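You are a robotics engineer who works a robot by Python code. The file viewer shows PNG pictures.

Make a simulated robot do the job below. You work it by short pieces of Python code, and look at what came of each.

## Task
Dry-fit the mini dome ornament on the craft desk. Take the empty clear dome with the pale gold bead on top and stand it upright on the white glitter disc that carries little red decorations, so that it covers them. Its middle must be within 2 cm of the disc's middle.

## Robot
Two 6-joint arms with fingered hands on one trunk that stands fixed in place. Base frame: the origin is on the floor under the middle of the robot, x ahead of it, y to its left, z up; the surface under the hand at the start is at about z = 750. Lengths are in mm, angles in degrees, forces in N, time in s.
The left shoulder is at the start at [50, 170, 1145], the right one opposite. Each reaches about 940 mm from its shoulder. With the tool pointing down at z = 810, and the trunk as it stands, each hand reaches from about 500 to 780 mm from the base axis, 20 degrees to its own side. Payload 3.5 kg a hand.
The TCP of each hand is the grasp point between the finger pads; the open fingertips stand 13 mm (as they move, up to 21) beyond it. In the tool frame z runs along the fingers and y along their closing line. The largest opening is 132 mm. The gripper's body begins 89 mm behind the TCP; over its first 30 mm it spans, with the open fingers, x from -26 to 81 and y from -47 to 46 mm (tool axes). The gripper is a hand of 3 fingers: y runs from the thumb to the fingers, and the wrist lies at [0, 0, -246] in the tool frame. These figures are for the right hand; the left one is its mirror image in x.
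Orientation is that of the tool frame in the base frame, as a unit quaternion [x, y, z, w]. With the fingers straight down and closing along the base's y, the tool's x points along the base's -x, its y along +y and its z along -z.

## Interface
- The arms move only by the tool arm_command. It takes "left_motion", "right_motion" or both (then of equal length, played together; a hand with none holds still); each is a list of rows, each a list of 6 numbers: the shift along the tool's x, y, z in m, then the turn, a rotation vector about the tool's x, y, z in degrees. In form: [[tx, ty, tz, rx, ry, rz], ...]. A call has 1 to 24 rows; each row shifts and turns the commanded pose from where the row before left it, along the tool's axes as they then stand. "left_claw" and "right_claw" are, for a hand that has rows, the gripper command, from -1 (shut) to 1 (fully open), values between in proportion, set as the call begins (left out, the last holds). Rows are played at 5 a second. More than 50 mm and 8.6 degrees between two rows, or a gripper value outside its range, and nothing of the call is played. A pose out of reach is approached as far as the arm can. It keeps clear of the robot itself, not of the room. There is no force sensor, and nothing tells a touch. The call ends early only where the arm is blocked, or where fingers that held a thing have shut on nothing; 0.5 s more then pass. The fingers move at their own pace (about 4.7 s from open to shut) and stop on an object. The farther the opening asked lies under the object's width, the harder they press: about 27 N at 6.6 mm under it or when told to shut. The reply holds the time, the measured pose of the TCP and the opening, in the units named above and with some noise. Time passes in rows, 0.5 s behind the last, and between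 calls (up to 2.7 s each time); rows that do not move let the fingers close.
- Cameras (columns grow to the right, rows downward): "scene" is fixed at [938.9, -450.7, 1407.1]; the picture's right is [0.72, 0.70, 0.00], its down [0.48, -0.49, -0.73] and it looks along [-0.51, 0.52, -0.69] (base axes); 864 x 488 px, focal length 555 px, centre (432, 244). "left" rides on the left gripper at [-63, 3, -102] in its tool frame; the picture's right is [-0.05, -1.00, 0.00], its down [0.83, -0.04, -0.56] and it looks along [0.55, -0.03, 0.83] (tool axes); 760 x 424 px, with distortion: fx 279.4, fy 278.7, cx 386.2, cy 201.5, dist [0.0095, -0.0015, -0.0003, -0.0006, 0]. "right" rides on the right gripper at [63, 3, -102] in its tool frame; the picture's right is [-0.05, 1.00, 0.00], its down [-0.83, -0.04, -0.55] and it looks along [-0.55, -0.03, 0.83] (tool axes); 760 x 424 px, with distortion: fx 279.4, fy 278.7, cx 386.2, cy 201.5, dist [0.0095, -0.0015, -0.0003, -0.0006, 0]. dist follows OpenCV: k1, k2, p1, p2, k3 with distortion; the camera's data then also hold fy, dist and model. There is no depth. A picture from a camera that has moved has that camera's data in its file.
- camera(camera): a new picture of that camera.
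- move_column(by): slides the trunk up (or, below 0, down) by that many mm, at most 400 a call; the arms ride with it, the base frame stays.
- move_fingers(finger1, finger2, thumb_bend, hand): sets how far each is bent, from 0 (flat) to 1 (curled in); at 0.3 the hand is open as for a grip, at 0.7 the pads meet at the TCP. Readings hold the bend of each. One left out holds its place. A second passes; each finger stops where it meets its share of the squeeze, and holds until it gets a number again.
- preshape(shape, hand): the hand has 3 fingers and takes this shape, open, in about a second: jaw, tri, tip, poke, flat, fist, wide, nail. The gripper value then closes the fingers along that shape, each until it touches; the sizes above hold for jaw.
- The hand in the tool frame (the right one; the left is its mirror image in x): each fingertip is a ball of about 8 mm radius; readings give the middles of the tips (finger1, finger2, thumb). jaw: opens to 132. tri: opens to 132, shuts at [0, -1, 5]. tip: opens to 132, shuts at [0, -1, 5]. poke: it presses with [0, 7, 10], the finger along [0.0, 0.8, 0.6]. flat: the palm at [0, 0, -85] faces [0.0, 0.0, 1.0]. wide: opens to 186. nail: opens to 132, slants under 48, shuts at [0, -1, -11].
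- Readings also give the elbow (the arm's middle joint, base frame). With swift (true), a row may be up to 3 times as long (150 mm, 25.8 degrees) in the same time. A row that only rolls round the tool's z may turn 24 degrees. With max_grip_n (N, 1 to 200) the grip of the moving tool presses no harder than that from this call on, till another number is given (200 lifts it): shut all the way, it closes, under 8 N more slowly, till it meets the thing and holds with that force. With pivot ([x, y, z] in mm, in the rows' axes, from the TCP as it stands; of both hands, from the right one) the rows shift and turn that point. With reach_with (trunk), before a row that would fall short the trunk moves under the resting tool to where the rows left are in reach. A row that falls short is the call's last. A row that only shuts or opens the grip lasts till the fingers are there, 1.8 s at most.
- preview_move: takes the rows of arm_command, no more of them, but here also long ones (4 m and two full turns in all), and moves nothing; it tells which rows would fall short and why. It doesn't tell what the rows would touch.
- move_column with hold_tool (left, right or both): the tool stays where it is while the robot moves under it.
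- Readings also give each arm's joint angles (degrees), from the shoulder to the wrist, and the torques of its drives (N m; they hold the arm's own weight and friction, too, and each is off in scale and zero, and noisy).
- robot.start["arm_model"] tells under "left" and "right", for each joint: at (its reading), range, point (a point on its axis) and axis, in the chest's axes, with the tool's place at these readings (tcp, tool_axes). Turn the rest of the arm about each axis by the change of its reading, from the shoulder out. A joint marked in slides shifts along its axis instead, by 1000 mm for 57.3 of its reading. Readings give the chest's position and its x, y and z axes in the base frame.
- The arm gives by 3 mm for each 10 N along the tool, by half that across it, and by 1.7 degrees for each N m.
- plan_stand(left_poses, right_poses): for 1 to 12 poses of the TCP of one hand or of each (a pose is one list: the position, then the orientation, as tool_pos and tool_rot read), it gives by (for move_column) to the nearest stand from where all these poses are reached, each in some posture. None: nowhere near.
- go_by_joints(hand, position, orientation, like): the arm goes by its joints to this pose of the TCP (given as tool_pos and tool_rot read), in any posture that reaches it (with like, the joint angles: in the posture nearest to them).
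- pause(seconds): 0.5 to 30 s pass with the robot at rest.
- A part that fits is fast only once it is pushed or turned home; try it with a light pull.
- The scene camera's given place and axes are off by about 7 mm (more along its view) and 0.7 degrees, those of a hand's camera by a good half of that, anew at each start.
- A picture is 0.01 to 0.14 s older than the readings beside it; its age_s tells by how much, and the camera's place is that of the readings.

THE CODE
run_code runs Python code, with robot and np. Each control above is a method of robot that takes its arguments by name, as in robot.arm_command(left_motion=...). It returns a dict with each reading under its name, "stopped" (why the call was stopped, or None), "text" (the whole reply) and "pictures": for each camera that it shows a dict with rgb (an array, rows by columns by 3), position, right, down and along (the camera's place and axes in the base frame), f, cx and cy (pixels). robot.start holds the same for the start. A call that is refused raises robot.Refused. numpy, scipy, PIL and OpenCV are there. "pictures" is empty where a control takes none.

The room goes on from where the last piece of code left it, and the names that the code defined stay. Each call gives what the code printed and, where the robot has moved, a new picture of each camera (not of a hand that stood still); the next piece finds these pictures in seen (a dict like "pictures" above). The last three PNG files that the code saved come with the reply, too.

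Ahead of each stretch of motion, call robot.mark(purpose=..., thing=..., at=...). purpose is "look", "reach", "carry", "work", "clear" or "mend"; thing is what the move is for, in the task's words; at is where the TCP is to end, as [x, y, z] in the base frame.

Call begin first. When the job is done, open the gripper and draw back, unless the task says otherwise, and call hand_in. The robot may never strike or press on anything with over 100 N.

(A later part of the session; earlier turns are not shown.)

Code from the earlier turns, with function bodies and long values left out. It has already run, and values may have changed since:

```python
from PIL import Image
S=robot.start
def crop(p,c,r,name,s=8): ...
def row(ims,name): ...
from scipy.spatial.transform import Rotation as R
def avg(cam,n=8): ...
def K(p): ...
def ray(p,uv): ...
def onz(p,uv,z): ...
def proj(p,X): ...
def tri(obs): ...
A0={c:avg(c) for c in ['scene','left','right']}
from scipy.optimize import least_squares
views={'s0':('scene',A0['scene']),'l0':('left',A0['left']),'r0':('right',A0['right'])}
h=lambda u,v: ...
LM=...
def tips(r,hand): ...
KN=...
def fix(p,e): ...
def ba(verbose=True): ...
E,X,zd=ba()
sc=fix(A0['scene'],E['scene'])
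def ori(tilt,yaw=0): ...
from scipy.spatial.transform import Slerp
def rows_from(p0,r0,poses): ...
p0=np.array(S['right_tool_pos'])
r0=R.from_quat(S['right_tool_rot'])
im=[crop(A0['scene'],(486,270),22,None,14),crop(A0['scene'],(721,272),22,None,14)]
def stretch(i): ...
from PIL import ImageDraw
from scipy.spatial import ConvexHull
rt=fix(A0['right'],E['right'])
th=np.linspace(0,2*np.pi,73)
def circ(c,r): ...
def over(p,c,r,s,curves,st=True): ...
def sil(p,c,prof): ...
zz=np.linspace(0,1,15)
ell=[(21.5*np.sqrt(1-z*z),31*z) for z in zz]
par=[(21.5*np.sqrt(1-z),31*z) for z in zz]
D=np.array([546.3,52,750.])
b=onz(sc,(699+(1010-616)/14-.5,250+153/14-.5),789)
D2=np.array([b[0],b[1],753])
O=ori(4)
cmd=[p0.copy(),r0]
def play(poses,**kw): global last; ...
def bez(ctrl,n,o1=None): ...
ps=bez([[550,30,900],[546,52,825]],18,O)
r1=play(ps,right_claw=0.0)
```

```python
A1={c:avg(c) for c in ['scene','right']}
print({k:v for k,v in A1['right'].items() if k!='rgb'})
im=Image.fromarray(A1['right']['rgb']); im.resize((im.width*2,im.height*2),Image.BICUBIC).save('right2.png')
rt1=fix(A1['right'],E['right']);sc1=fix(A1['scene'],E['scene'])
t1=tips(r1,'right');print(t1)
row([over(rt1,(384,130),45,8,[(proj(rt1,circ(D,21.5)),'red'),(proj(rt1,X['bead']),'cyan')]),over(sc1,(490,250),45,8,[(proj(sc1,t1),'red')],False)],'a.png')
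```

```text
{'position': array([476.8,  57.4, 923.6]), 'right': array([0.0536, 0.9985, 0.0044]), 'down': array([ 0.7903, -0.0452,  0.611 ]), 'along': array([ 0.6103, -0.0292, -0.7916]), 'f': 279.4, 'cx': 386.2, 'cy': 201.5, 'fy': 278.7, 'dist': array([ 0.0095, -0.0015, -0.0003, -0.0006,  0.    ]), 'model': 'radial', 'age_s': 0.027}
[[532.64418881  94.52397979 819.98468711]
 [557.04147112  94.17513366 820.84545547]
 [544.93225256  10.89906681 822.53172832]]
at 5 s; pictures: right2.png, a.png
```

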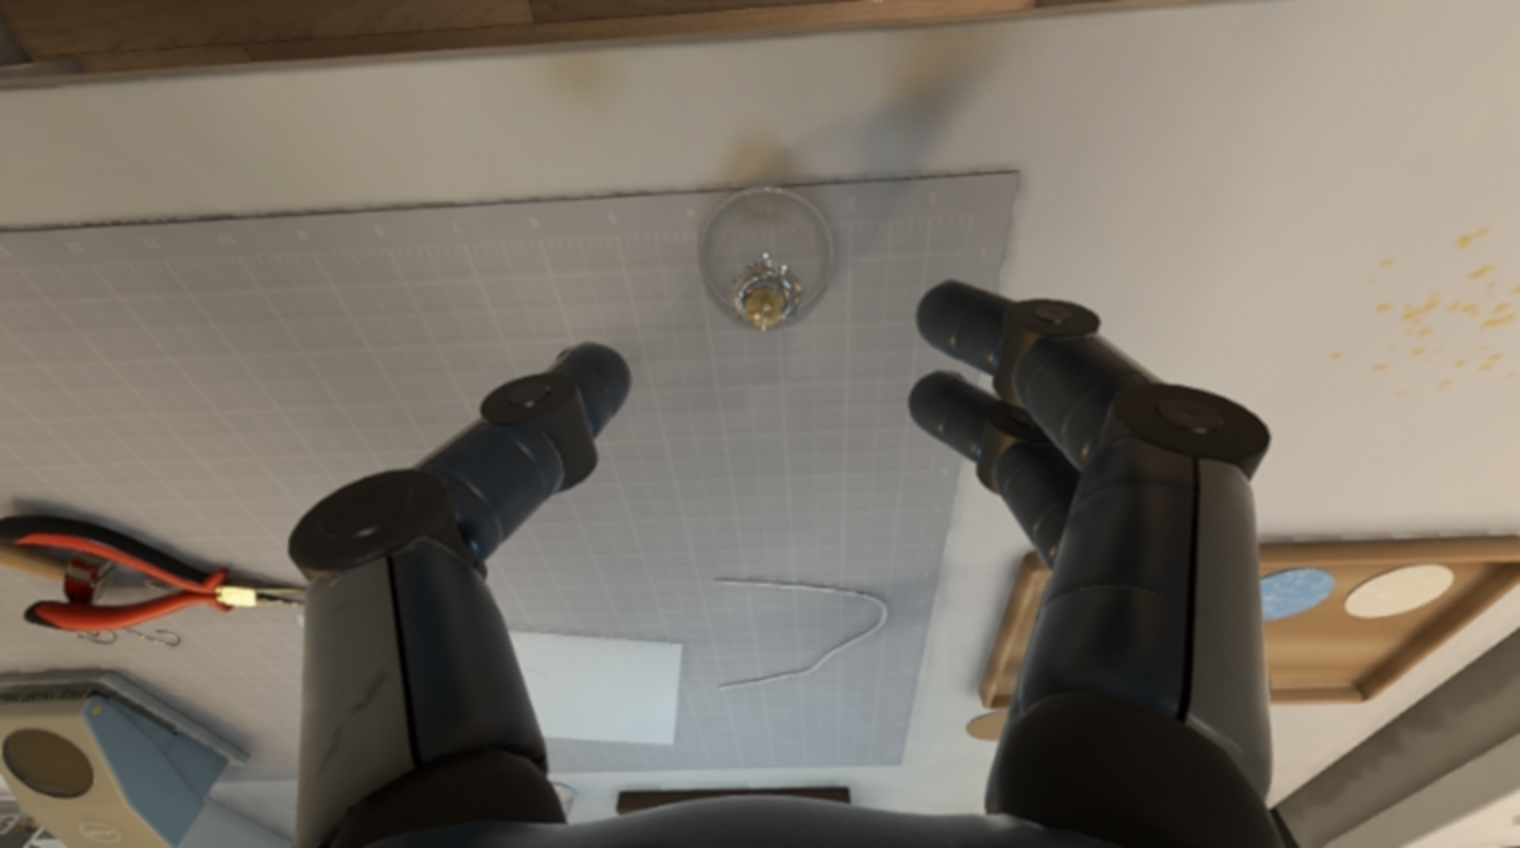

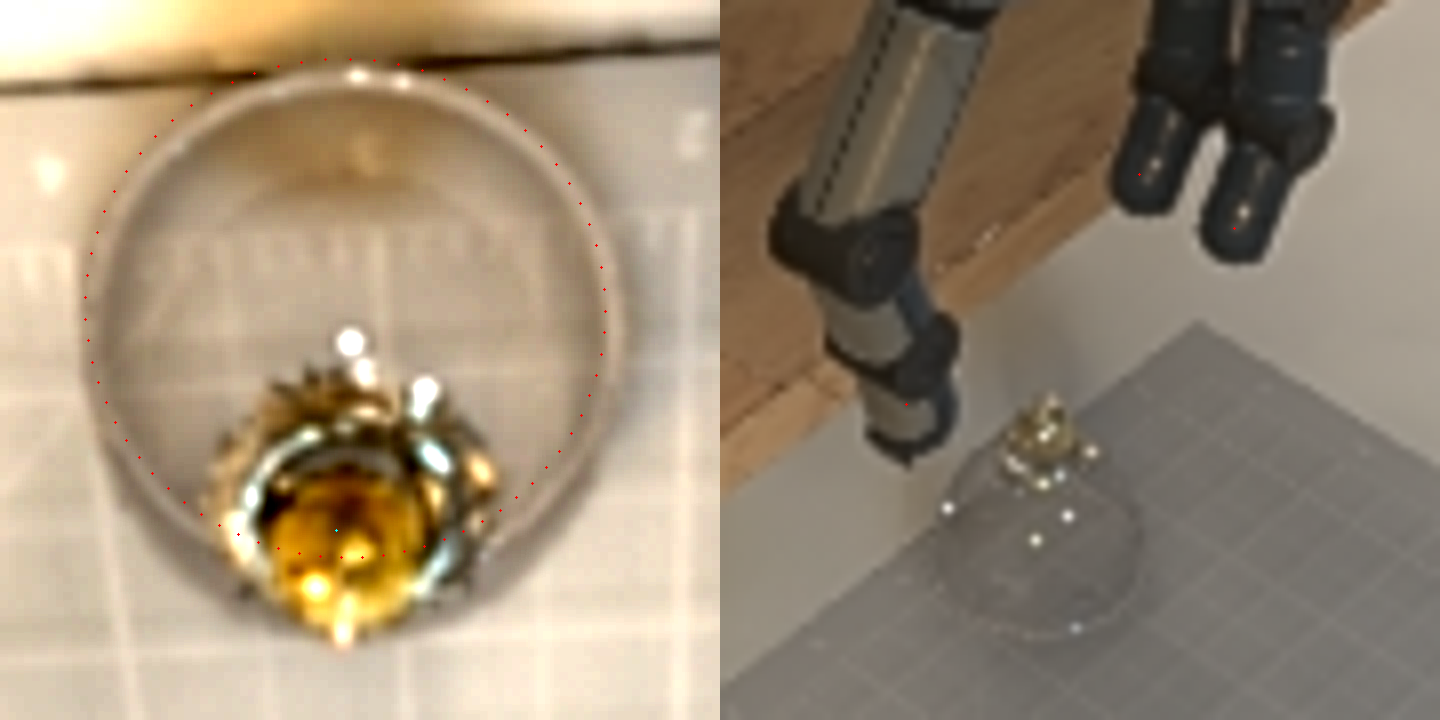

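```python
views['r1']=('right',A1['right'])
LM['matc'][1]['r1']=h(1019,171)
LM['bead'][1]['r1']=(339+348/8-.5,85+550/8-.5)
LM['wire'][1]['r1']=h(715,580)
LM['wire2']=(2,{'s0':h(1259,812),'r1':h(720,687)})
LM['paper2']=(2,{'s0':h(1175,779),'r1':h(683,644)})
LM['paper3']=(2,{'s0':h(1350,955),'r1':h(673,744)})
LM['matc2']=(1,{'s0':h(1554,821),'r1':h(902,765)})
LM['wdisc']=(None,{'s0':h(1389,474),'r1':h(1399,591)})
KN+=[('s0',t1[0],(445+(1148-720)/8-.5,205+180/8-.5),.8),('s0',t1[1],(445+(1236-720)/8-.5,205+229/8-.5),.8),
('r1',t1[0],h(952,315),2),('r1',t1[1],h(940,403),2),('r1',t1[2],h(596,378),2)]
E,X,zd=ba()
rt1=fix(A1['right'],E['right'])
def fitc(p,uvs,z):
    Q=np.array([onz(p,uv,z) for uv in uvs])[:,:2]
    s=least_squares(lambda x:np.linalg.norm(Q-x[:2],axis=1)-x[2],[*Q.mean(0),20]);return s.x.round(2),s.fun.round(1)
rim=[(82,310),(625,310),(355,66),(160,142),(545,135),(105,440),(598,440)]
print(fitc(rt1,[(339+u/8-.5,85+v/8-.5) for u,v in rim],zd+1.5))
```

```text
[('matc', 's0', [0.3, 0.1]), ('matc', 'l0', [0.1, 0.2]), ('matc', 'r1', [0.0, -0.0]), ('bead', 's0', [0.4, -0.1]), ('bead', 'l0', [-0.0, -0.2]), ('bead', 'r0', [0.2, 0.4]), ('bead', 'r1', [-0.3, -0.3]), ('disc', 's0', [-0.2, -0.3]), ('disc', 'r0', [-0.1, 0.4]), ('paper', 's0', [-0.1, 0.2]), ('paper', 'r0', [0.3, -0.0]), ('wire', 's0', [-0.2, 0.7]), ('wire', 'r0', [-0.0, -0.7]), ('wire', 'r1', [0.4, 0.4]), ('kraft', 's0', [-0.0, -0.3]), ('kraft', 'r0', [-0.2, 0.1]), ('b1', 's0', [0.3, -0.0]), ('b1', 'r0', [-0.2, -0.1]), ('b2', 's0', [-0.4, 0.0]), ('b2', 'r0', [0.4, 0.1]), ('r1', 's0', [-0.2, 0.1]), ('r1', 'r0', [0.2, 0.0]), ('tree', 's0', [0.1, -0.5]), ('tree', 'r0', [-0.3, -0.1]), ('side', 's0', [0.4, -0.0]), ('side', 'l0', [0.1, 0.1]), ('strip', 's0', [-0.4, 0.1]), ('strip', 'l0', [-0.1, -0.1]), ('wire2',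 's0', [-0.1, 0.2]), ('wire2', 'r1', [0.2, -0.1]), ('paper2', 's0', [0.1, -0.1]), ('paper2', 'r1', [-0.1, -0.0]), ('paper3', 's0', [0.0, -0.0]), ('paper3', 'r1', [-0.0, 0.0]), ('matc2', 's0', [0.1, -0.1]), ('matc2', 'r1', [-0.1, -0.1]), ('wdisc', 's0', [0.1, -0.2]), ('wdisc', 'r1', [-0.1, -0.0]), ('tip', 's0', [1.0, -1.2]), ('tip', 's0', [1.0, 0.7]), ('tip', 's0', [0.7, -0.1]), ('tip', 's0', [-0.2, 0.1]), ('tip', 's0', [-0.4, 1.4]), ('tip', 'r0', [1.2, -0.5]), ('tip', 'r0', [0.4, -0.1]), ('tip', 'r0', [2.3, 3.5]), ('tip', 'l0', [-2.2, 0.2]), ('tip', 'l0', [1.0, -0.7]), ('tip', 'l0', [-1.9, 1.1]), ('tip', 's0', [-0.7, -0.4]), ('tip', 's0', [0.1, 0.2]), ('tip', 'r1', [1.0, -2.3]), ('tip', 'r1', [-0.1, -0.8]), ('tip', 'r1', [-4.2, 2.3])]
{'scene': array([-3.21, -3.28,  0.44,  0.32, -0.74,  0.37]), 'left': array([-3.3 ,  1.4 ,  0.95, -0.1 , -0.13, -0.07]), 'right': array([ 1.3 , -0.72, -7.19, -0.05, -0.53,  0.27])} desk 750.0 0.9
matc [524.5 130.4 750.8] [0.6 0.6 1. ]
bead [546.4  51.7 787.1] [0.6 0.5 0.8]
disc [ 730.7 -140.9  752.4] [1.  1.  1.2]
paper [ 742.1 -226.1  752.1] [1.  1.  1.2]
wire [724.3  12.6 752.5] [0.9 0.9 0.9]
kraft [915.1 195.1 750.8] [1.  1.8 1.3]
b1 [ 527.1 -367.7  757.7] [1.1 0.9 2.1]
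b2 [ 547.4 -409.1  757.9] [1.1 1.  2. ]
r1 [ 653.2 -304.6  760.8] [1.  0.9 1.8]
tree [787.4 209.9 757. ] [1.  2.3 2.1]
side [639.  499.4 792.6] [2.5 8.3 6.6]
strip [658.3 519.5 797.1] [2.3 9.2 6.8]
wire2 [840.1   1.  752.4] [1.  1.1 1. ]
paper2 [786.6 -15.2 751.9] [1. 1. 1.]
paper3 [927.8 -45.5 751.9] [1.1 1.2 1.1]
matc2 [980.6 129.9 751.1] [1.1 1.4 1.2]
wdisc [751.2 370.8 754.9] [1.1 1.5 1.2]
(array([546.51,  51.91,  22.68]), array([-0.2, -0.1, -0.1, -0.1,  0.4,  0.3, -0.2]))
at 5 s; pictures: none, as the robot has not moved
```

```python
cmd[0]=cmd[0]+np.array([-0.6,0.8,0.8])
robot.mark(purpose='reach',thing='empty clear dome with the pale gold bead',at=[546.2,51,766.5])
r2=play(bez([[546.2,51.0,766.5]],8),right_claw=-0.15)
A2={c:avg(c) for c in ['scene','right']}
rt2=fix(A2['right'],E['right']);sc2=fix(A2['scene'],E['scene'])
t2=tips(r2,'right');print(t2)
D=np.array([546.5,51.8,751.5])
row([over(rt2,(384,185),90,4,[(proj(rt2,circ(D,22.6)),'red'),(proj(rt2,t2),'cyan')],False),over(sc2,(486,265),36,10,[(proj(sc2,t2),'red')],False)],'a.png')
```

```text
stopped None
{'clock': 7.0, 'right_tool_pos': [545.4, 50.2, 767.9], 'right_tool_rot': [0.001, 0.999, 0.001, 0.034], 'right_width': 55.5, 'right_shape': 'jaw', 'right_bend': [0.53, 0.53, 0.53], 'right_fingertips': [[12.1, 35.9, 4.7], [-11.9, 35.8, 4.8], [-0.2, -37.3, 4.3]], 'right_joint angles': [-24.5, 76.1, 0.0, 7.1, -1.6, -72.5, -64.9], 'right_joint torques': [-0.17, 11.48, -0.26, -5.75, 0.0, 0.23, -0.05], 'right_elbow': [440.1, 8.2, 1037.0], 'chest position': [-0.5, 0.3, 1144.8]}
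[[533.71692684  86.13395456 762.46247194]
 [557.66795005  85.98452238 763.99418901]
 [545.81984929  12.90804176 763.54642935]]
at 7 s; pictures: scene, right, a.png
```

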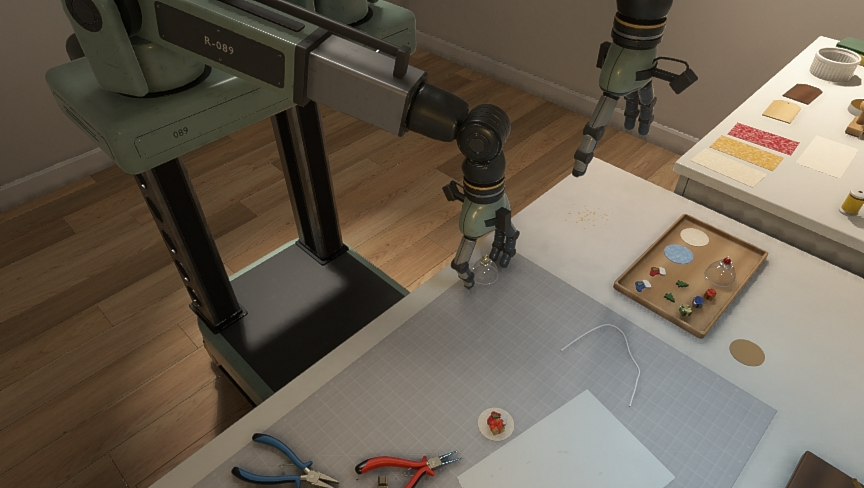

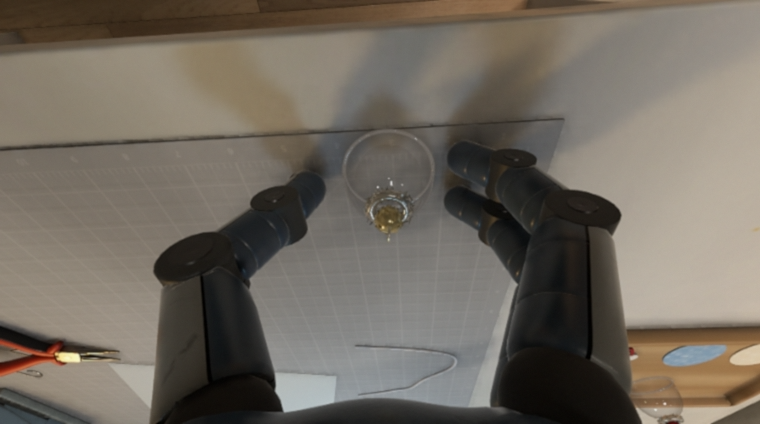

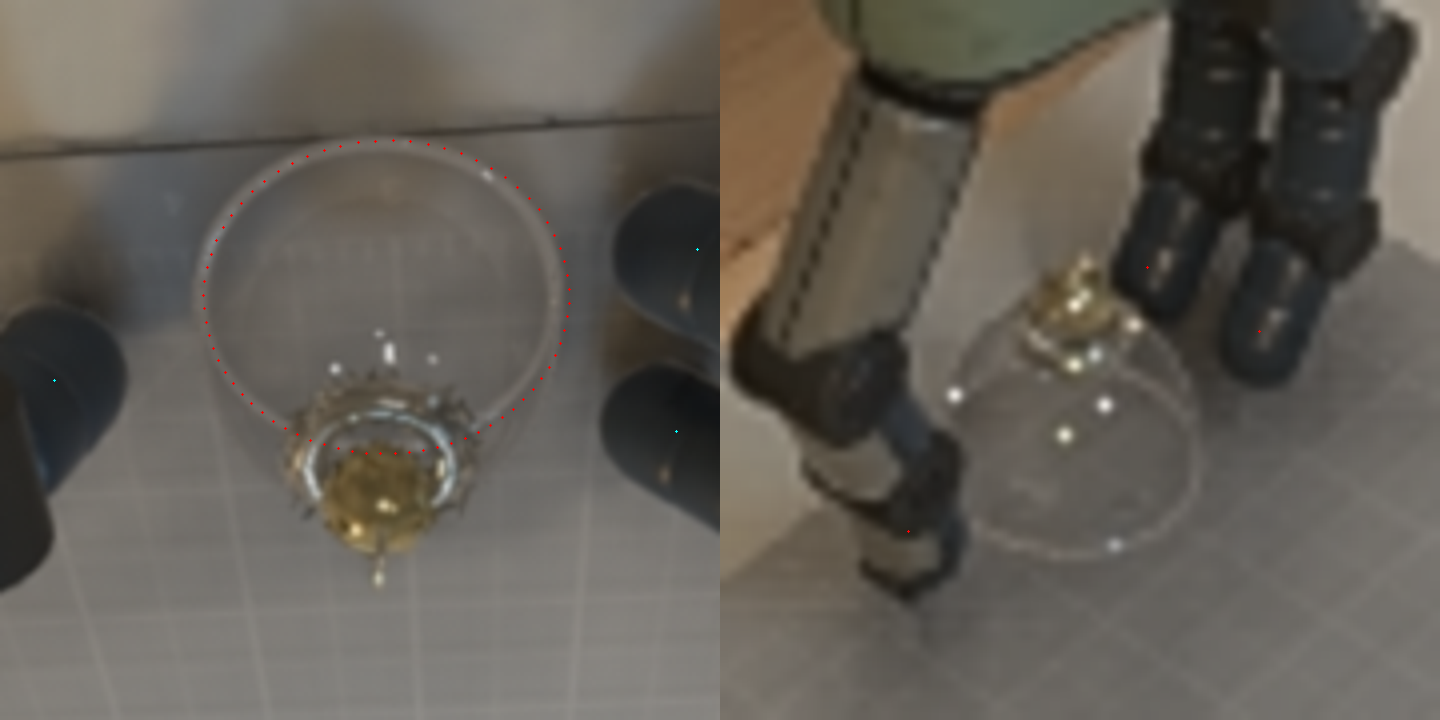

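```python
robot.mark(purpose='reach',thing='empty clear dome with the pale gold bead',at=[546.2,51,765.5])
g=np.array([546.2,51.0,765.5])
r3=play([(g,O),(g,O),(g,O)],right_claw=-1,max_grip_n=5)
A3={c:avg(c) for c in ['scene','right']}
rt3=fix(A3['right'],E['right']);sc3=fix(A3['scene'],E['scene'])
t3=tips(r3,'right');print(t3)
row([over(rt3,(384,185),90,4,[(proj(rt3,circ(D,22.6)),'red'),(proj(rt3,t3),'cyan')],False),over(sc3,(486,265),36,10,[(proj(sc3,t3),'red')],False)],'a.png')
```

```text
stopped None
{'clock': 8.3, 'right_tool_pos': [546.8, 50.3, 766.7], 'right_tool_rot': [0.0, 0.999, 0.003, 0.034], 'right_width': 38.8, 'right_shape': 'jaw', 'right_bend': [0.54, 0.59, 0.59], 'right_fingertips': [[12.2, 33.7, 5.0], [-11.7, 25.9, 6.1], [-1.3, -26.0, 3.8]], 'right_joint angles': [-24.5, 76.0, 0.0, 7.1, -1.3, -72.4, -65.1], 'right_joint torques': [0.53, 10.89, -0.13, -4.96, -0.49, 0.24, 0.0], 'right_elbow': [442.0, 8.9, 1039.7], 'chest position': [0.9, 0.3, 1144.2]}
[[534.96129292  84.03187879 761.08436396]
 [558.8823701   76.23373854 761.56506687]
 [548.36065739  24.32299918 762.84127262]]
at 8 s; pictures: scene, right, a.png
```

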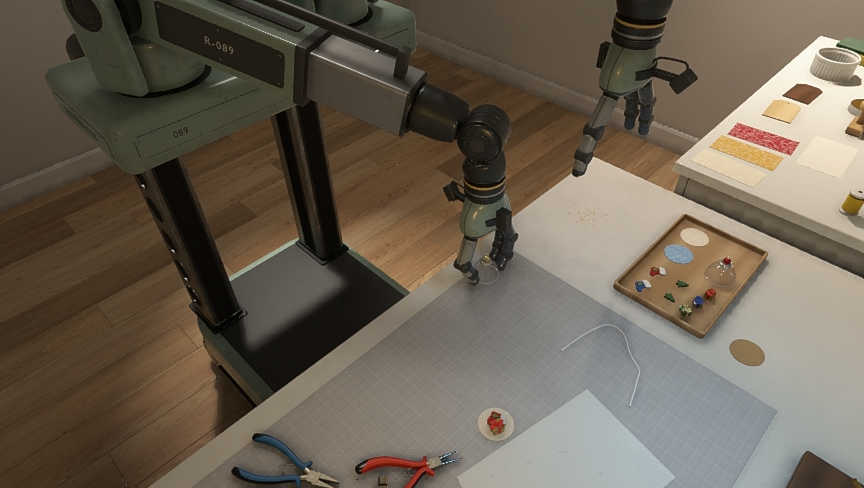

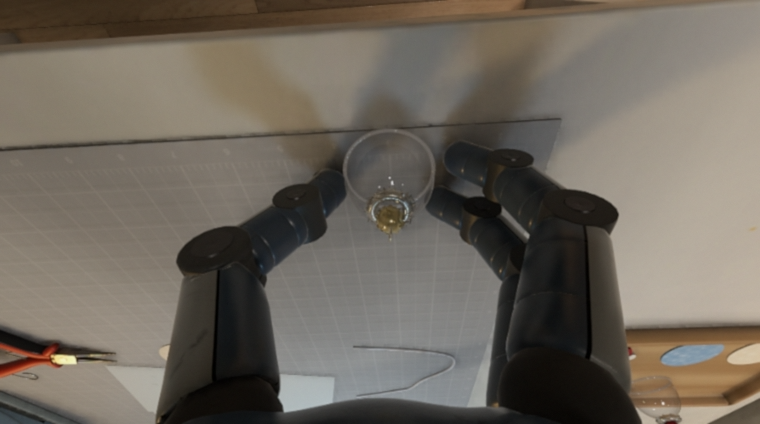

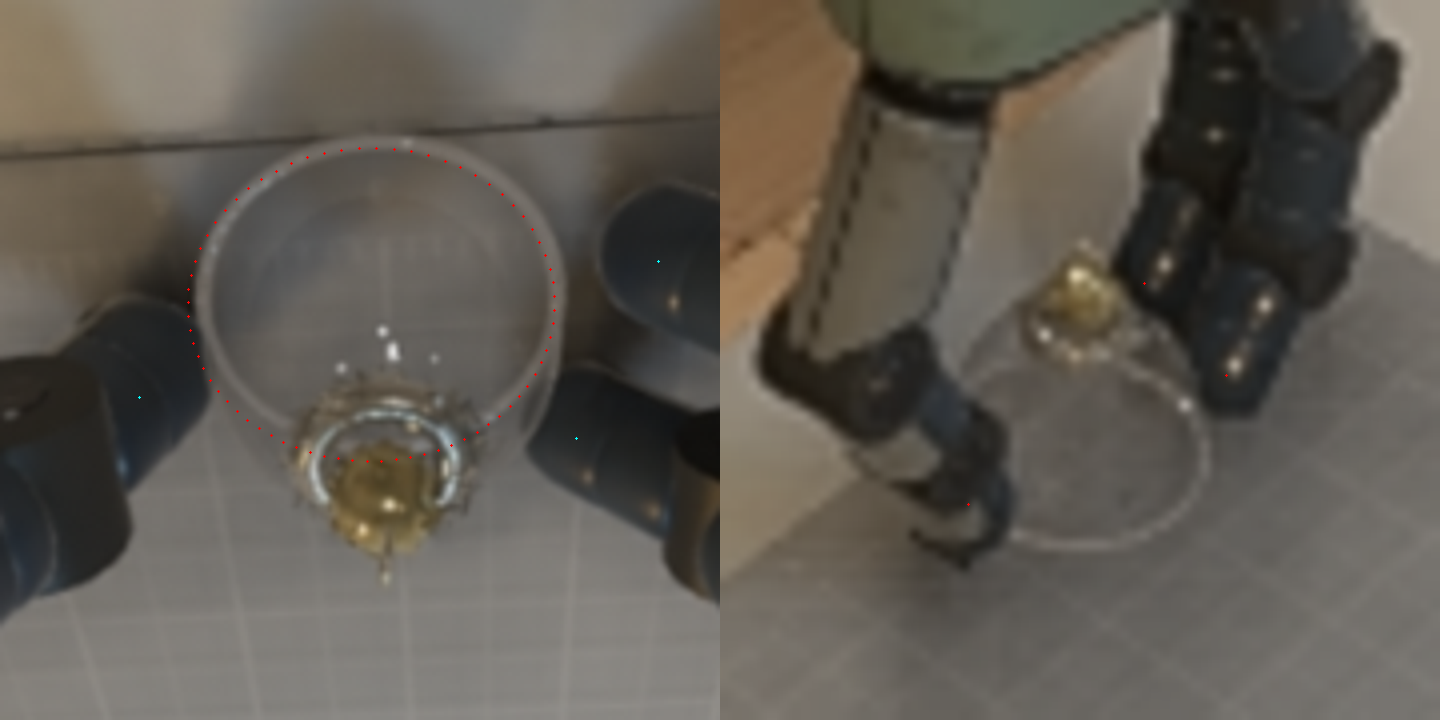

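```python
g=np.array([546.2,51.0,767.5])
robot.mark(purpose='reach',thing='empty clear dome with the pale gold bead',at=g.tolist())
r4=play([(g,O),(g,O),(g,O)])
A4={c:avg(c) for c in ['scene','right']}
rt4=fix(A4['right'],E['right']);sc4=fix(A4['scene'],E['scene'])
t4=tips(r4,'right');print(t4)
row([over(rt4,(384,185),90,4,[(proj(rt4,circ(D,22.6)),'red'),(proj(rt4,t4),'cyan')],False),over(sc4,(486,265),36,10,[(proj(sc4,t4),'red')],False)],'a.png')
```

```text
stopped None
{'clock': 9.2, 'right_tool_pos': [548.0, 49.8, 768.3], 'right_tool_rot': [0.001, 0.999, 0.0, 0.034], 'right_width': 36.8, 'right_shape': 'jaw', 'right_bend': [0.57, 0.59, 0.6], 'right_fingertips': [[12.2, 30.4, 3.2], [-11.9, 25.7, 5.1], [-1.3, -26.0, 3.8]], 'right_joint angles': [-24.6, 76.1, 0.0, 7.1, -1.7, -72.5, -64.8], 'right_joint torques': [-0.58, 12.97, -0.29, -6.19, -0.04, 0.13, 0.0], 'right_elbow': [442.0, 8.9, 1039.7], 'chest position': [1.3, 0.2, 1144.1]}
[[536.10661057  80.22411751 764.28000476]
 [560.27057723  75.47580523 764.02262225]
 [549.50335663  23.79719384 764.59540953]]
at 9 s; pictures: scene, a.png
```

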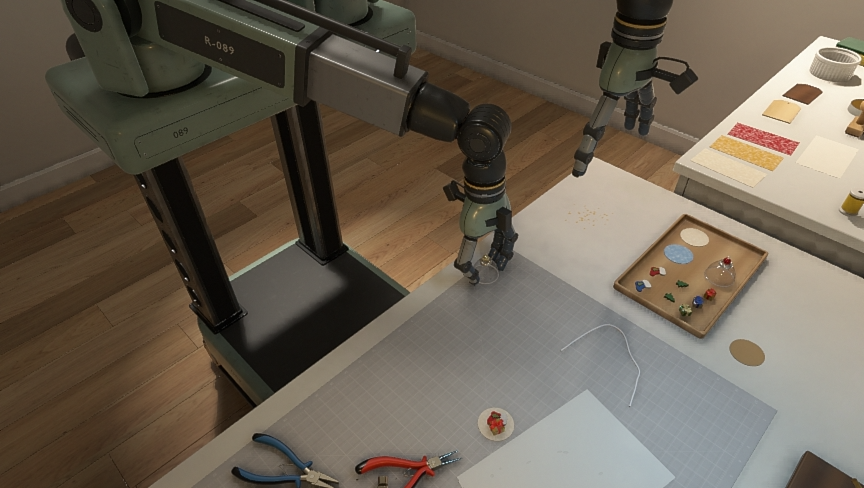

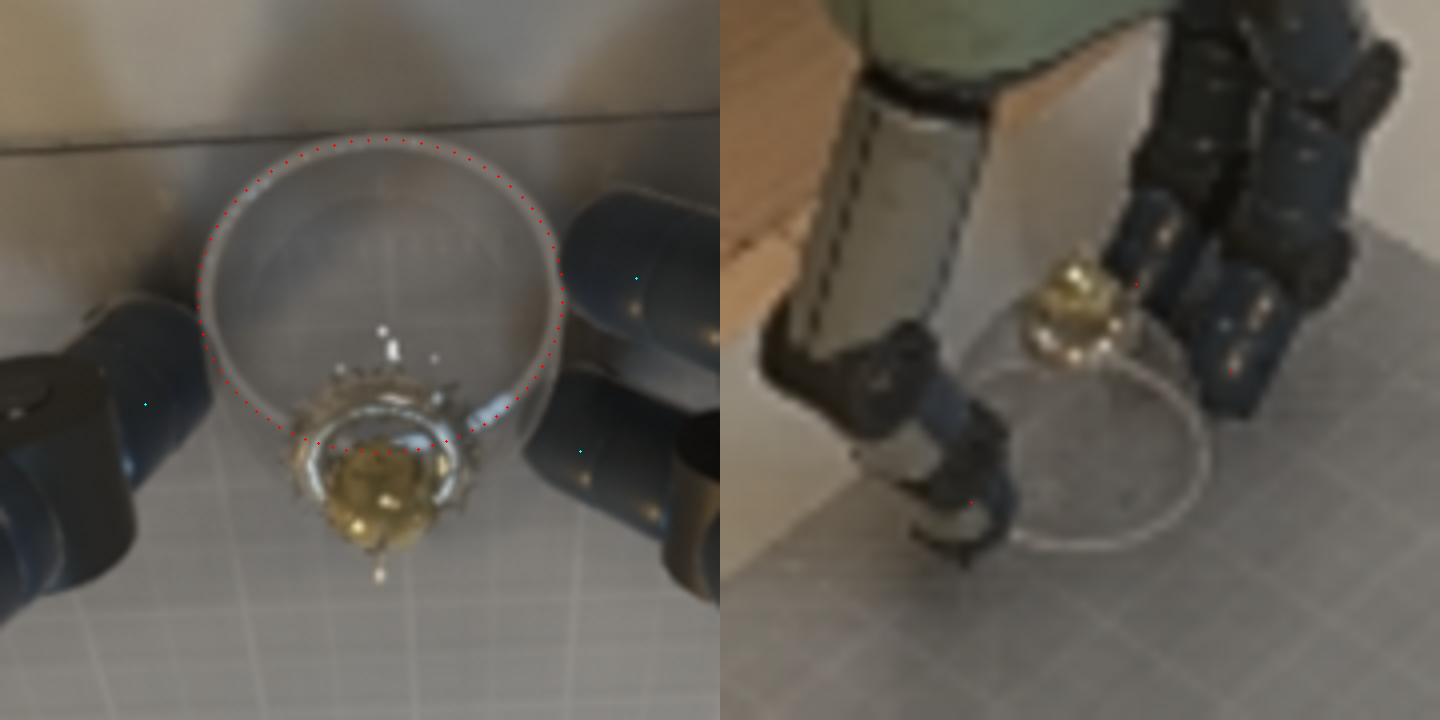

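```python
robot.mark(purpose='carry',thing='empty clear dome with the pale gold bead',at=[730,-142,769])
r5=play([(np.array([546.2,51.0,z]),O) for z in (769,771,774,779,786,794,800,803)])
A5={c:avg(c) for c in ['scene','right']}
rt5=fix(A5['right'],E['right']);sc5=fix(A5['scene'],E['scene'])
t5=tips(r5,'right');print(t5)
row([over(rt5,(384,185),90,4,[(proj(rt5,circ(D+[0,0,36],22.6)),'red'),(proj(rt5,t5),'cyan')],False),over(sc5,(486,255),36,10,[(proj(sc5,t5),'red')],False)],'a.png')
```

```text
stopped None
{'clock': 11.3, 'right_tool_pos': [546.2, 51.2, 802.1], 'right_tool_rot': [0.001, 0.999, 0.0, 0.034], 'right_width': 37.3, 'right_shape': 'jaw', 'right_bend': [0.57, 0.59, 0.6], 'right_fingertips': [[12.2, 30.4, 3.2], [-11.9, 25.7, 5.1], [-1.3, -26.0, 3.8]], 'right_joint angles': [-24.7, 79.7, 0.0, 6.6, -1.7, -76.1, -64.8], 'right_joint torques': [-0.48, 13.28, -0.22, -5.37, 0.05, 0.06, -0.02], 'right_elbow': [440.6, 10.7, 1067.2], 'chest position': [1.2, 0.2, 1144.2]}
[[534.30661057  81.62411751 798.08000476]
 [558.47057723  76.87580523 797.82262225]
 [547.70335663  25.19719384 798.39540953]]
at 11 s; pictures: scene, right, a.png
```

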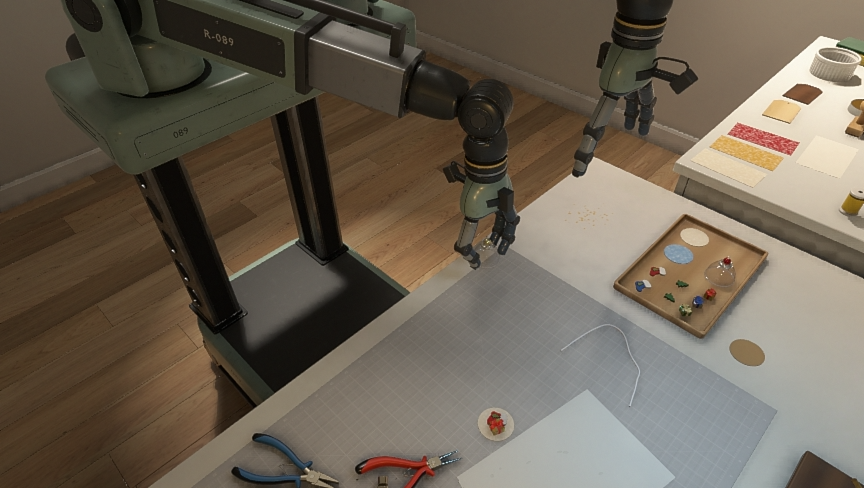

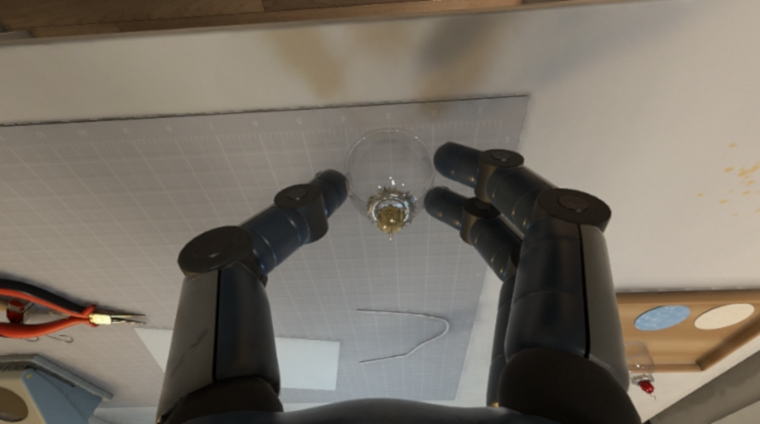

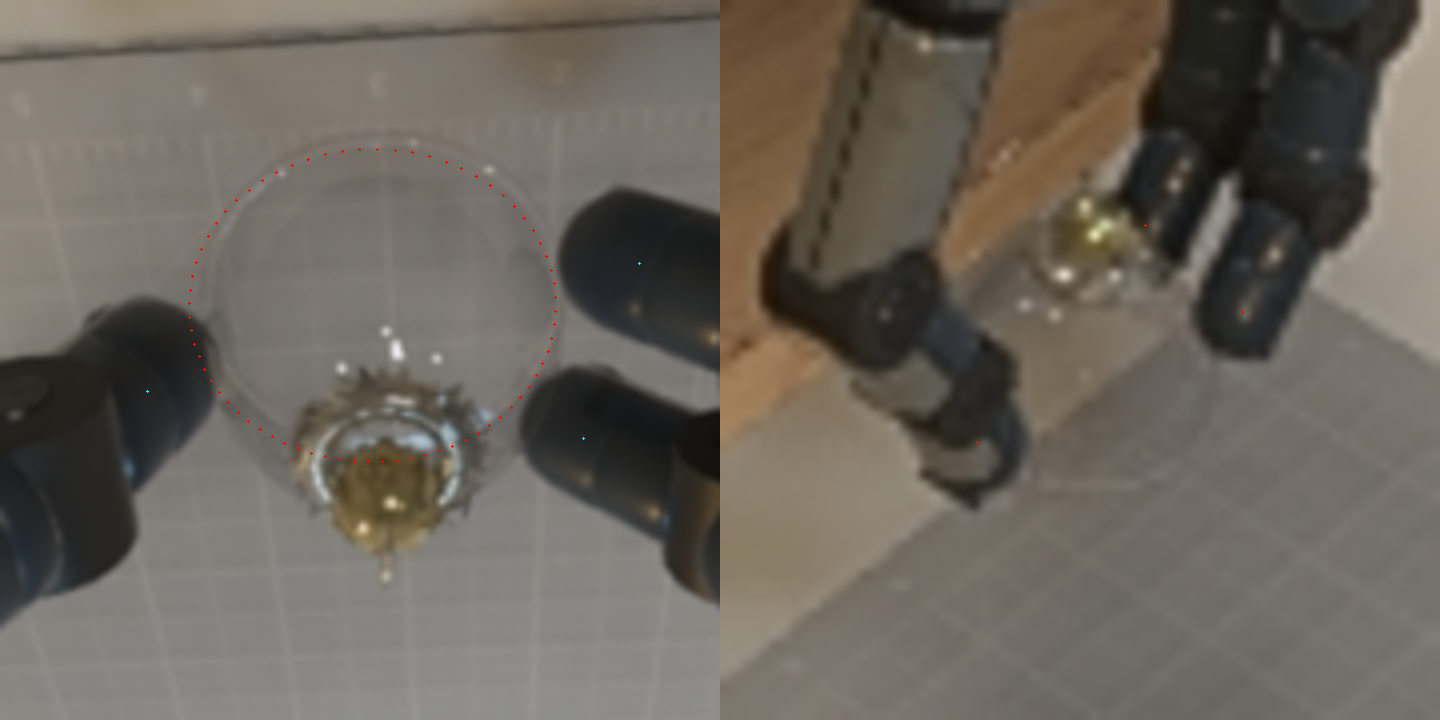

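```python
robot.mark(purpose='carry',thing='empty clear dome with the pale gold bead',at=[730.3,-141.7,769])
r6=play(bez([[590,5,822],[700,-110,822],[730.3,-141.7,802]],18))
A6={c:avg(c) for c in ['scene','right']}
rt6=fix(A6['right'],E['right']);sc6=fix(A6['scene'],E['scene'])
t6=tips(r6,'right');print(t6)
row([over(rt6,(386,170),75,6,[(proj(rt6,circ(X['disc'],23.3)),'red')],False),over(sc6,(496,405),45,6,[(proj(sc6,t6),'red')],False)],'a.png')
```

```text
stopped None
{'clock': 15.2, 'right_tool_pos': [729.9, -143.1, 802.2], 'right_tool_rot': [0.0, 0.999, -0.002, 0.035], 'right_width': 37.3, 'right_shape': 'jaw', 'right_bend': [0.57, 0.59, 0.6], 'right_fingertips': [[12.2, 30.4, 3.2], [-11.9, 25.7, 5.1], [-1.3, -26.0, 3.8]], 'right_joint angles': [-2.5, 81.7, 0.0, 14.3, -0.4, -77.6, -87.4], 'right_joint torques': [-0.11, 15.49, -0.21, -3.91, 0.0, 0.23, -0.05], 'right_elbow': [612.4, -145.1, 1063.0], 'chest position': [0.0, -0.4, 1144.0]}
[[ 717.95812075 -112.71474976  798.03249622]
 [ 742.13134113 -117.41893378  797.84257738]
 [ 731.45910851 -169.1148062   798.60430271]]
at 15 s; pictures: scene, right, a.png
```

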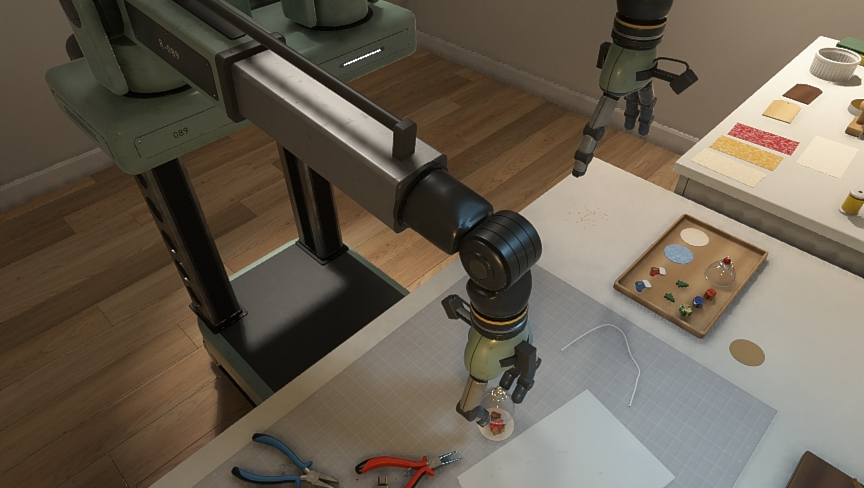

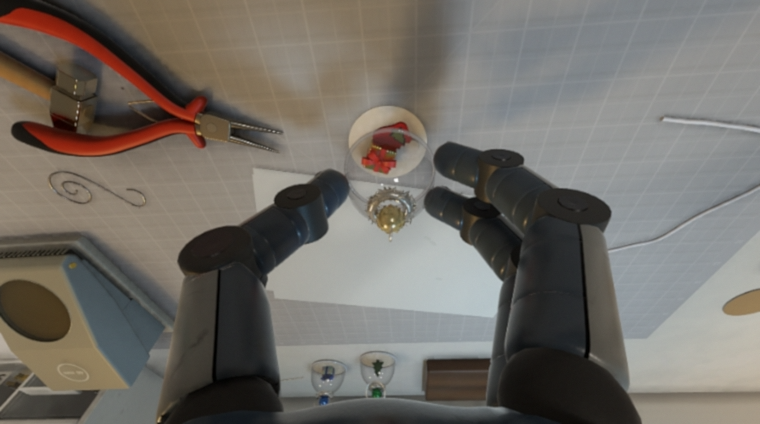

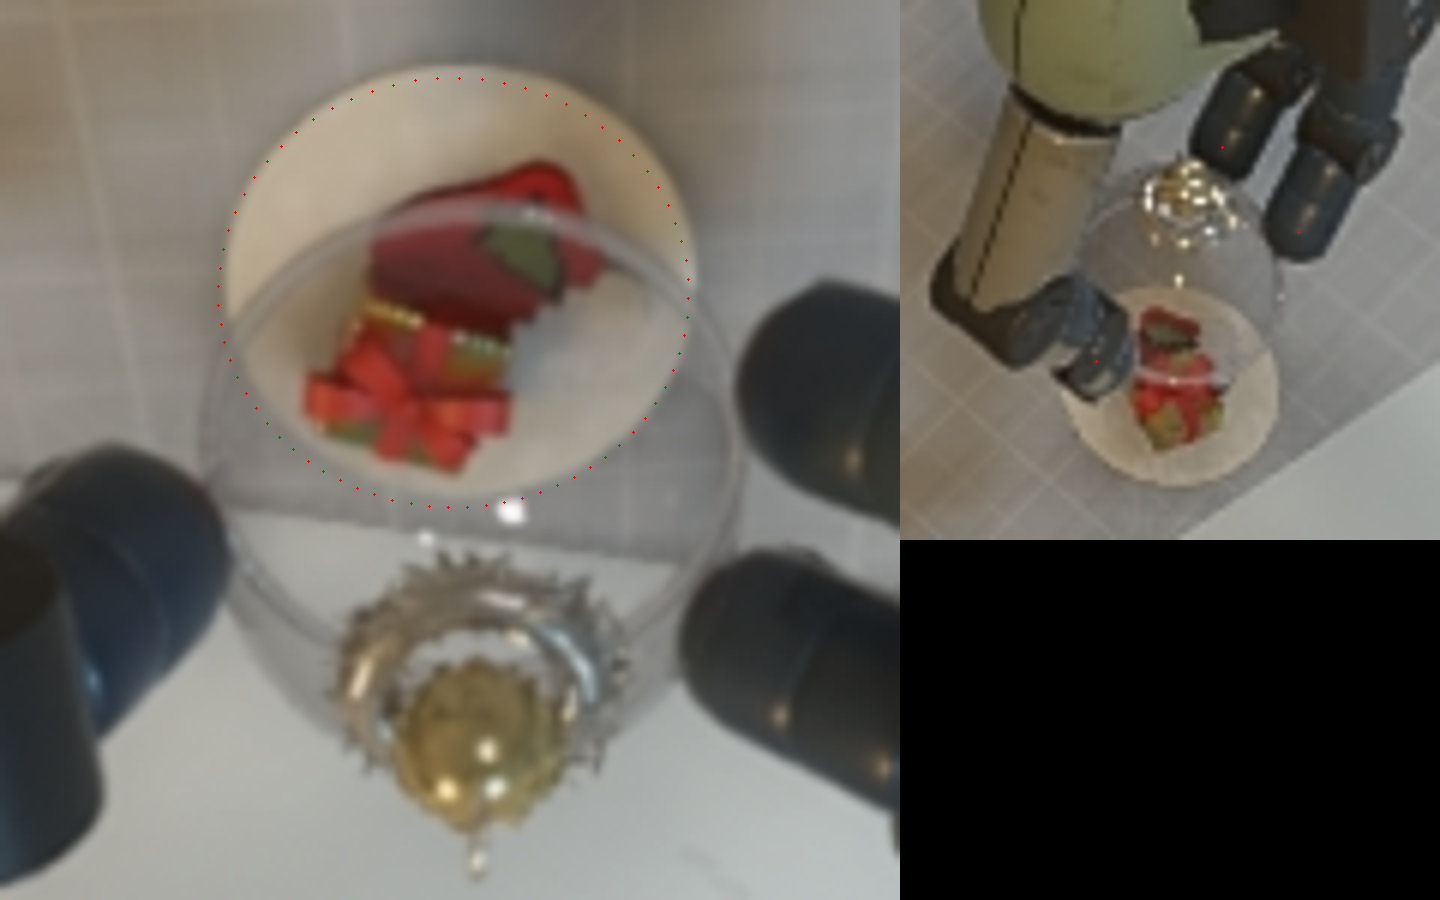

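```python
f6=lambda L:[(311+u/6-.5,95+v/6-.5) for u,v in L]
disc_px=f6([(226,285),(462,65),(697,275),(300,122),(625,122),(460,495),(590,460),(300,432)])
rim_px=f6([(197,440),(747,440),(480,196),(300,255),(660,260),(225,335),(722,335),(250,580),(670,610)])
print('disc',fitc(rt6,disc_px,752.5))
for z in (784,786,788,790): print(z,fitc(rt6,rim_px,z))
# dome resting on the mat before the grip, for the rim's size
f2=lambda L:[(294+u/4-.5,95+v/4-.5) for u,v in L]
print('rest',fitc(rt2,f2([(194,297),(565,297),(382,136),(250,181),(510,180),(240,402),(520,403)]),751.5),rt2['position'],rt6['position'],rt3['position'],rt4['position'])
```

```text
disc (array([ 729.15, -139.91,   23.13]), array([ 0.2, -0.2, -0. ,  0.1,  0.1,  0.1,  0. , -0.2]))
784 (array([ 728.9 , -138.94,   23.17]), array([-0.1, -0.3,  0.3, -0.1,  0.1, -0.1, -0.1, -0. ,  0.3]))
786 (array([ 727.67, -138.88,   22.79]), array([-0.1, -0.3,  0.3, -0.1,  0.1, -0. , -0.1, -0. ,  0.3]))
788 (array([ 726.43, -138.82,   22.4 ]), array([-0.1, -0.3,  0.3, -0.1,  0.1, -0. , -0.1, -0. ,  0.3]))
790 (array([ 725.2 , -138.76,   22.02]), array([-0.1, -0.3,  0.3, -0.1,  0.1, -0. , -0.1, -0. ,  0.3]))
rest (array([546.37,  51.02,  23.07]), array([-0.1, -0.2,  0. ,  0.1,  0.1, -0. ,  0.2])) [472.9156937   54.44178331 870.25735062] [ 654.60604406 -135.33020368  904.44017897] [472.82516012  55.81956487 869.37287665] [473.0210168   55.34882648 870.66079076]
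at 15 s; pictures: none, as the robot has not moved
```

```python
robot.mark(purpose='carry',thing='empty clear dome onto the white glitter disc',at=[731.2,-142.6,768.5])
r7=play(bez([[731.2,-142.6,795],[731.2,-142.6,785],[731.2,-142.6,772.5]],8))
A7={c:avg(c) for c in ['scene','right']}
rt7=fix(A7['right'],E['right']);sc7=fix(A7['scene'],E['scene'])
print(rt7['position'])
row([crop(rt7,(388,175),60,None,8),crop(sc7,(496,418),30,None,8)],'a.png')
```

```text
stopped None
{'clock': 17.1, 'right_tool_pos': [731.7, -143.2, 772.8], 'right_tool_rot': [0.001, 0.999, -0.002, 0.037], 'right_width': 37.3, 'right_shape': 'jaw', 'right_bend': [0.57, 0.59, 0.6], 'right_fingertips': [[12.2, 30.4, 3.2], [-11.9, 25.7, 5.1], [-1.3, -26.0, 3.8]], 'right_joint angles': [-2.4, 79.3, 0.0, 14.6, -0.4, -75.1, -87.4], 'right_joint torques': [-0.4, 15.39, -0.29, -4.95, 0.04, 0.23, -0.03], 'right_elbow': [614.1, -146.7, 1040.8], 'chest position': [0.0, -0.4, 1144.0]}
[ 656.59526739 -136.43451794  875.03186602]
at 17 s; pictures: scene, right, a.png
```

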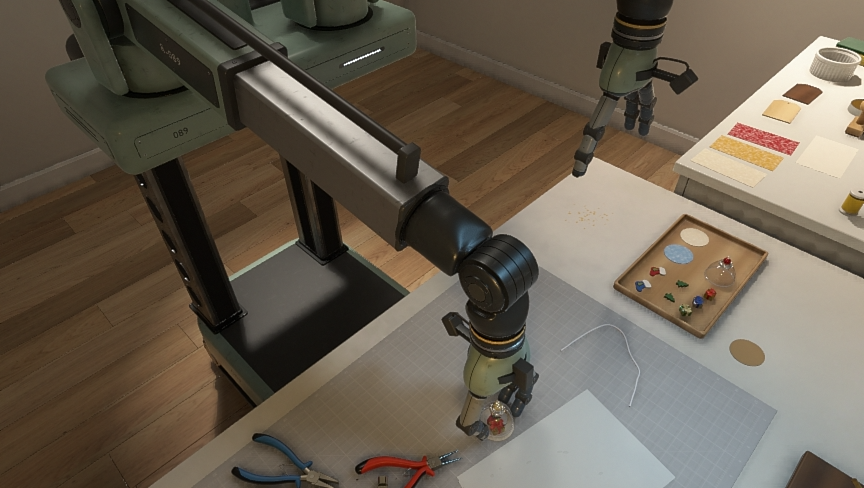

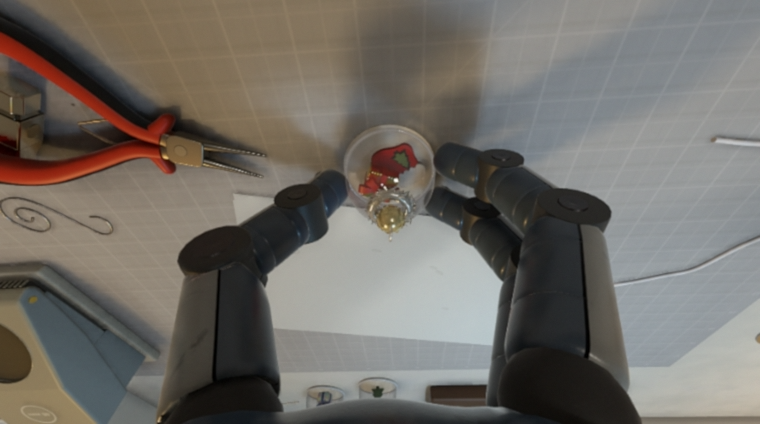

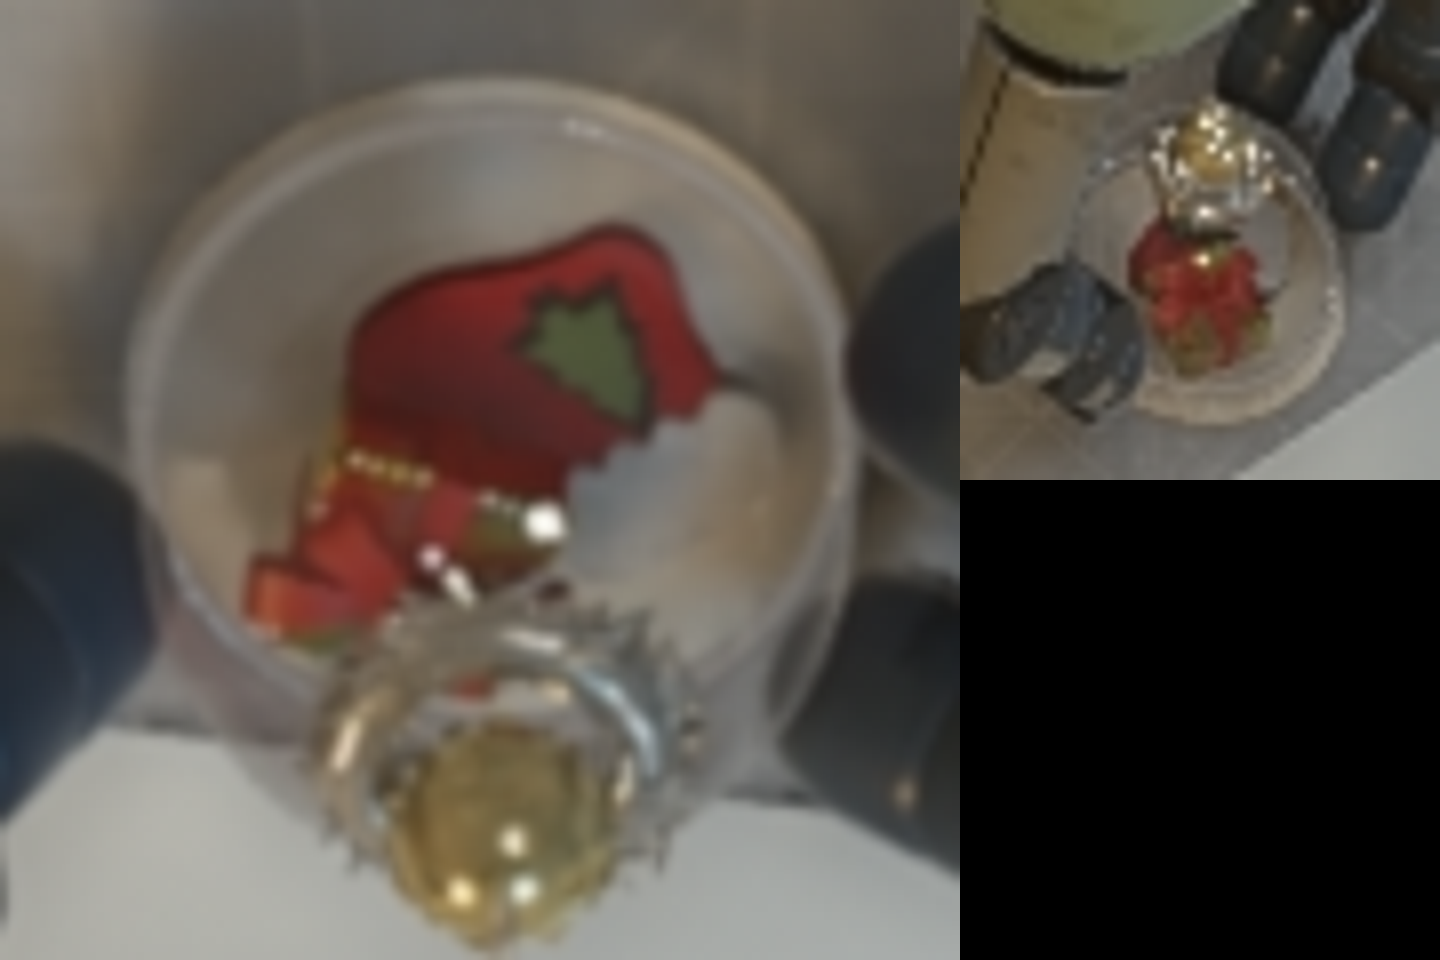

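```python
robot.mark(purpose='carry',thing='empty clear dome onto the white glitter disc',at=[731.1,-142.3,767.8])
r8=play(bez([[731.1,-142.3,767.8]],3))
A8={c:avg(c) for c in ['scene','right']}
rt8=fix(A8['right'],E['right']);sc8=fix(A8['scene'],E['scene'])
print(rt8['position'])
row([crop(rt8,(388,175),60,None,8),crop(sc8,(496,418),30,None,8)],'a.png')
```

```text
stopped None
{'clock': 18.1, 'right_tool_pos': [730.7, -141.1, 768.0], 'right_tool_rot': [0.002, 0.999, -0.002, 0.036], 'right_width': 37.5, 'right_shape': 'jaw', 'right_bend': [0.57, 0.59, 0.6], 'right_fingertips': [[12.2, 30.4, 3.2], [-11.9, 25.7, 5.1], [-1.3, -26.0, 3.8]], 'right_joint angles': [-2.5, 78.9, 0.0, 14.7, -0.4, -74.8, -87.4], 'right_joint torques': [-0.81, 14.97, -0.42, -5.62, 0.05, 0.21, -0.02], 'right_elbow': [615.7, -149.0, 1034.4], 'chest position': [-0.1, -0.4, 1144.0]}
[ 656.89235901 -136.92984526  870.82770954]
at 18 s; pictures: scene, right, a.png
```

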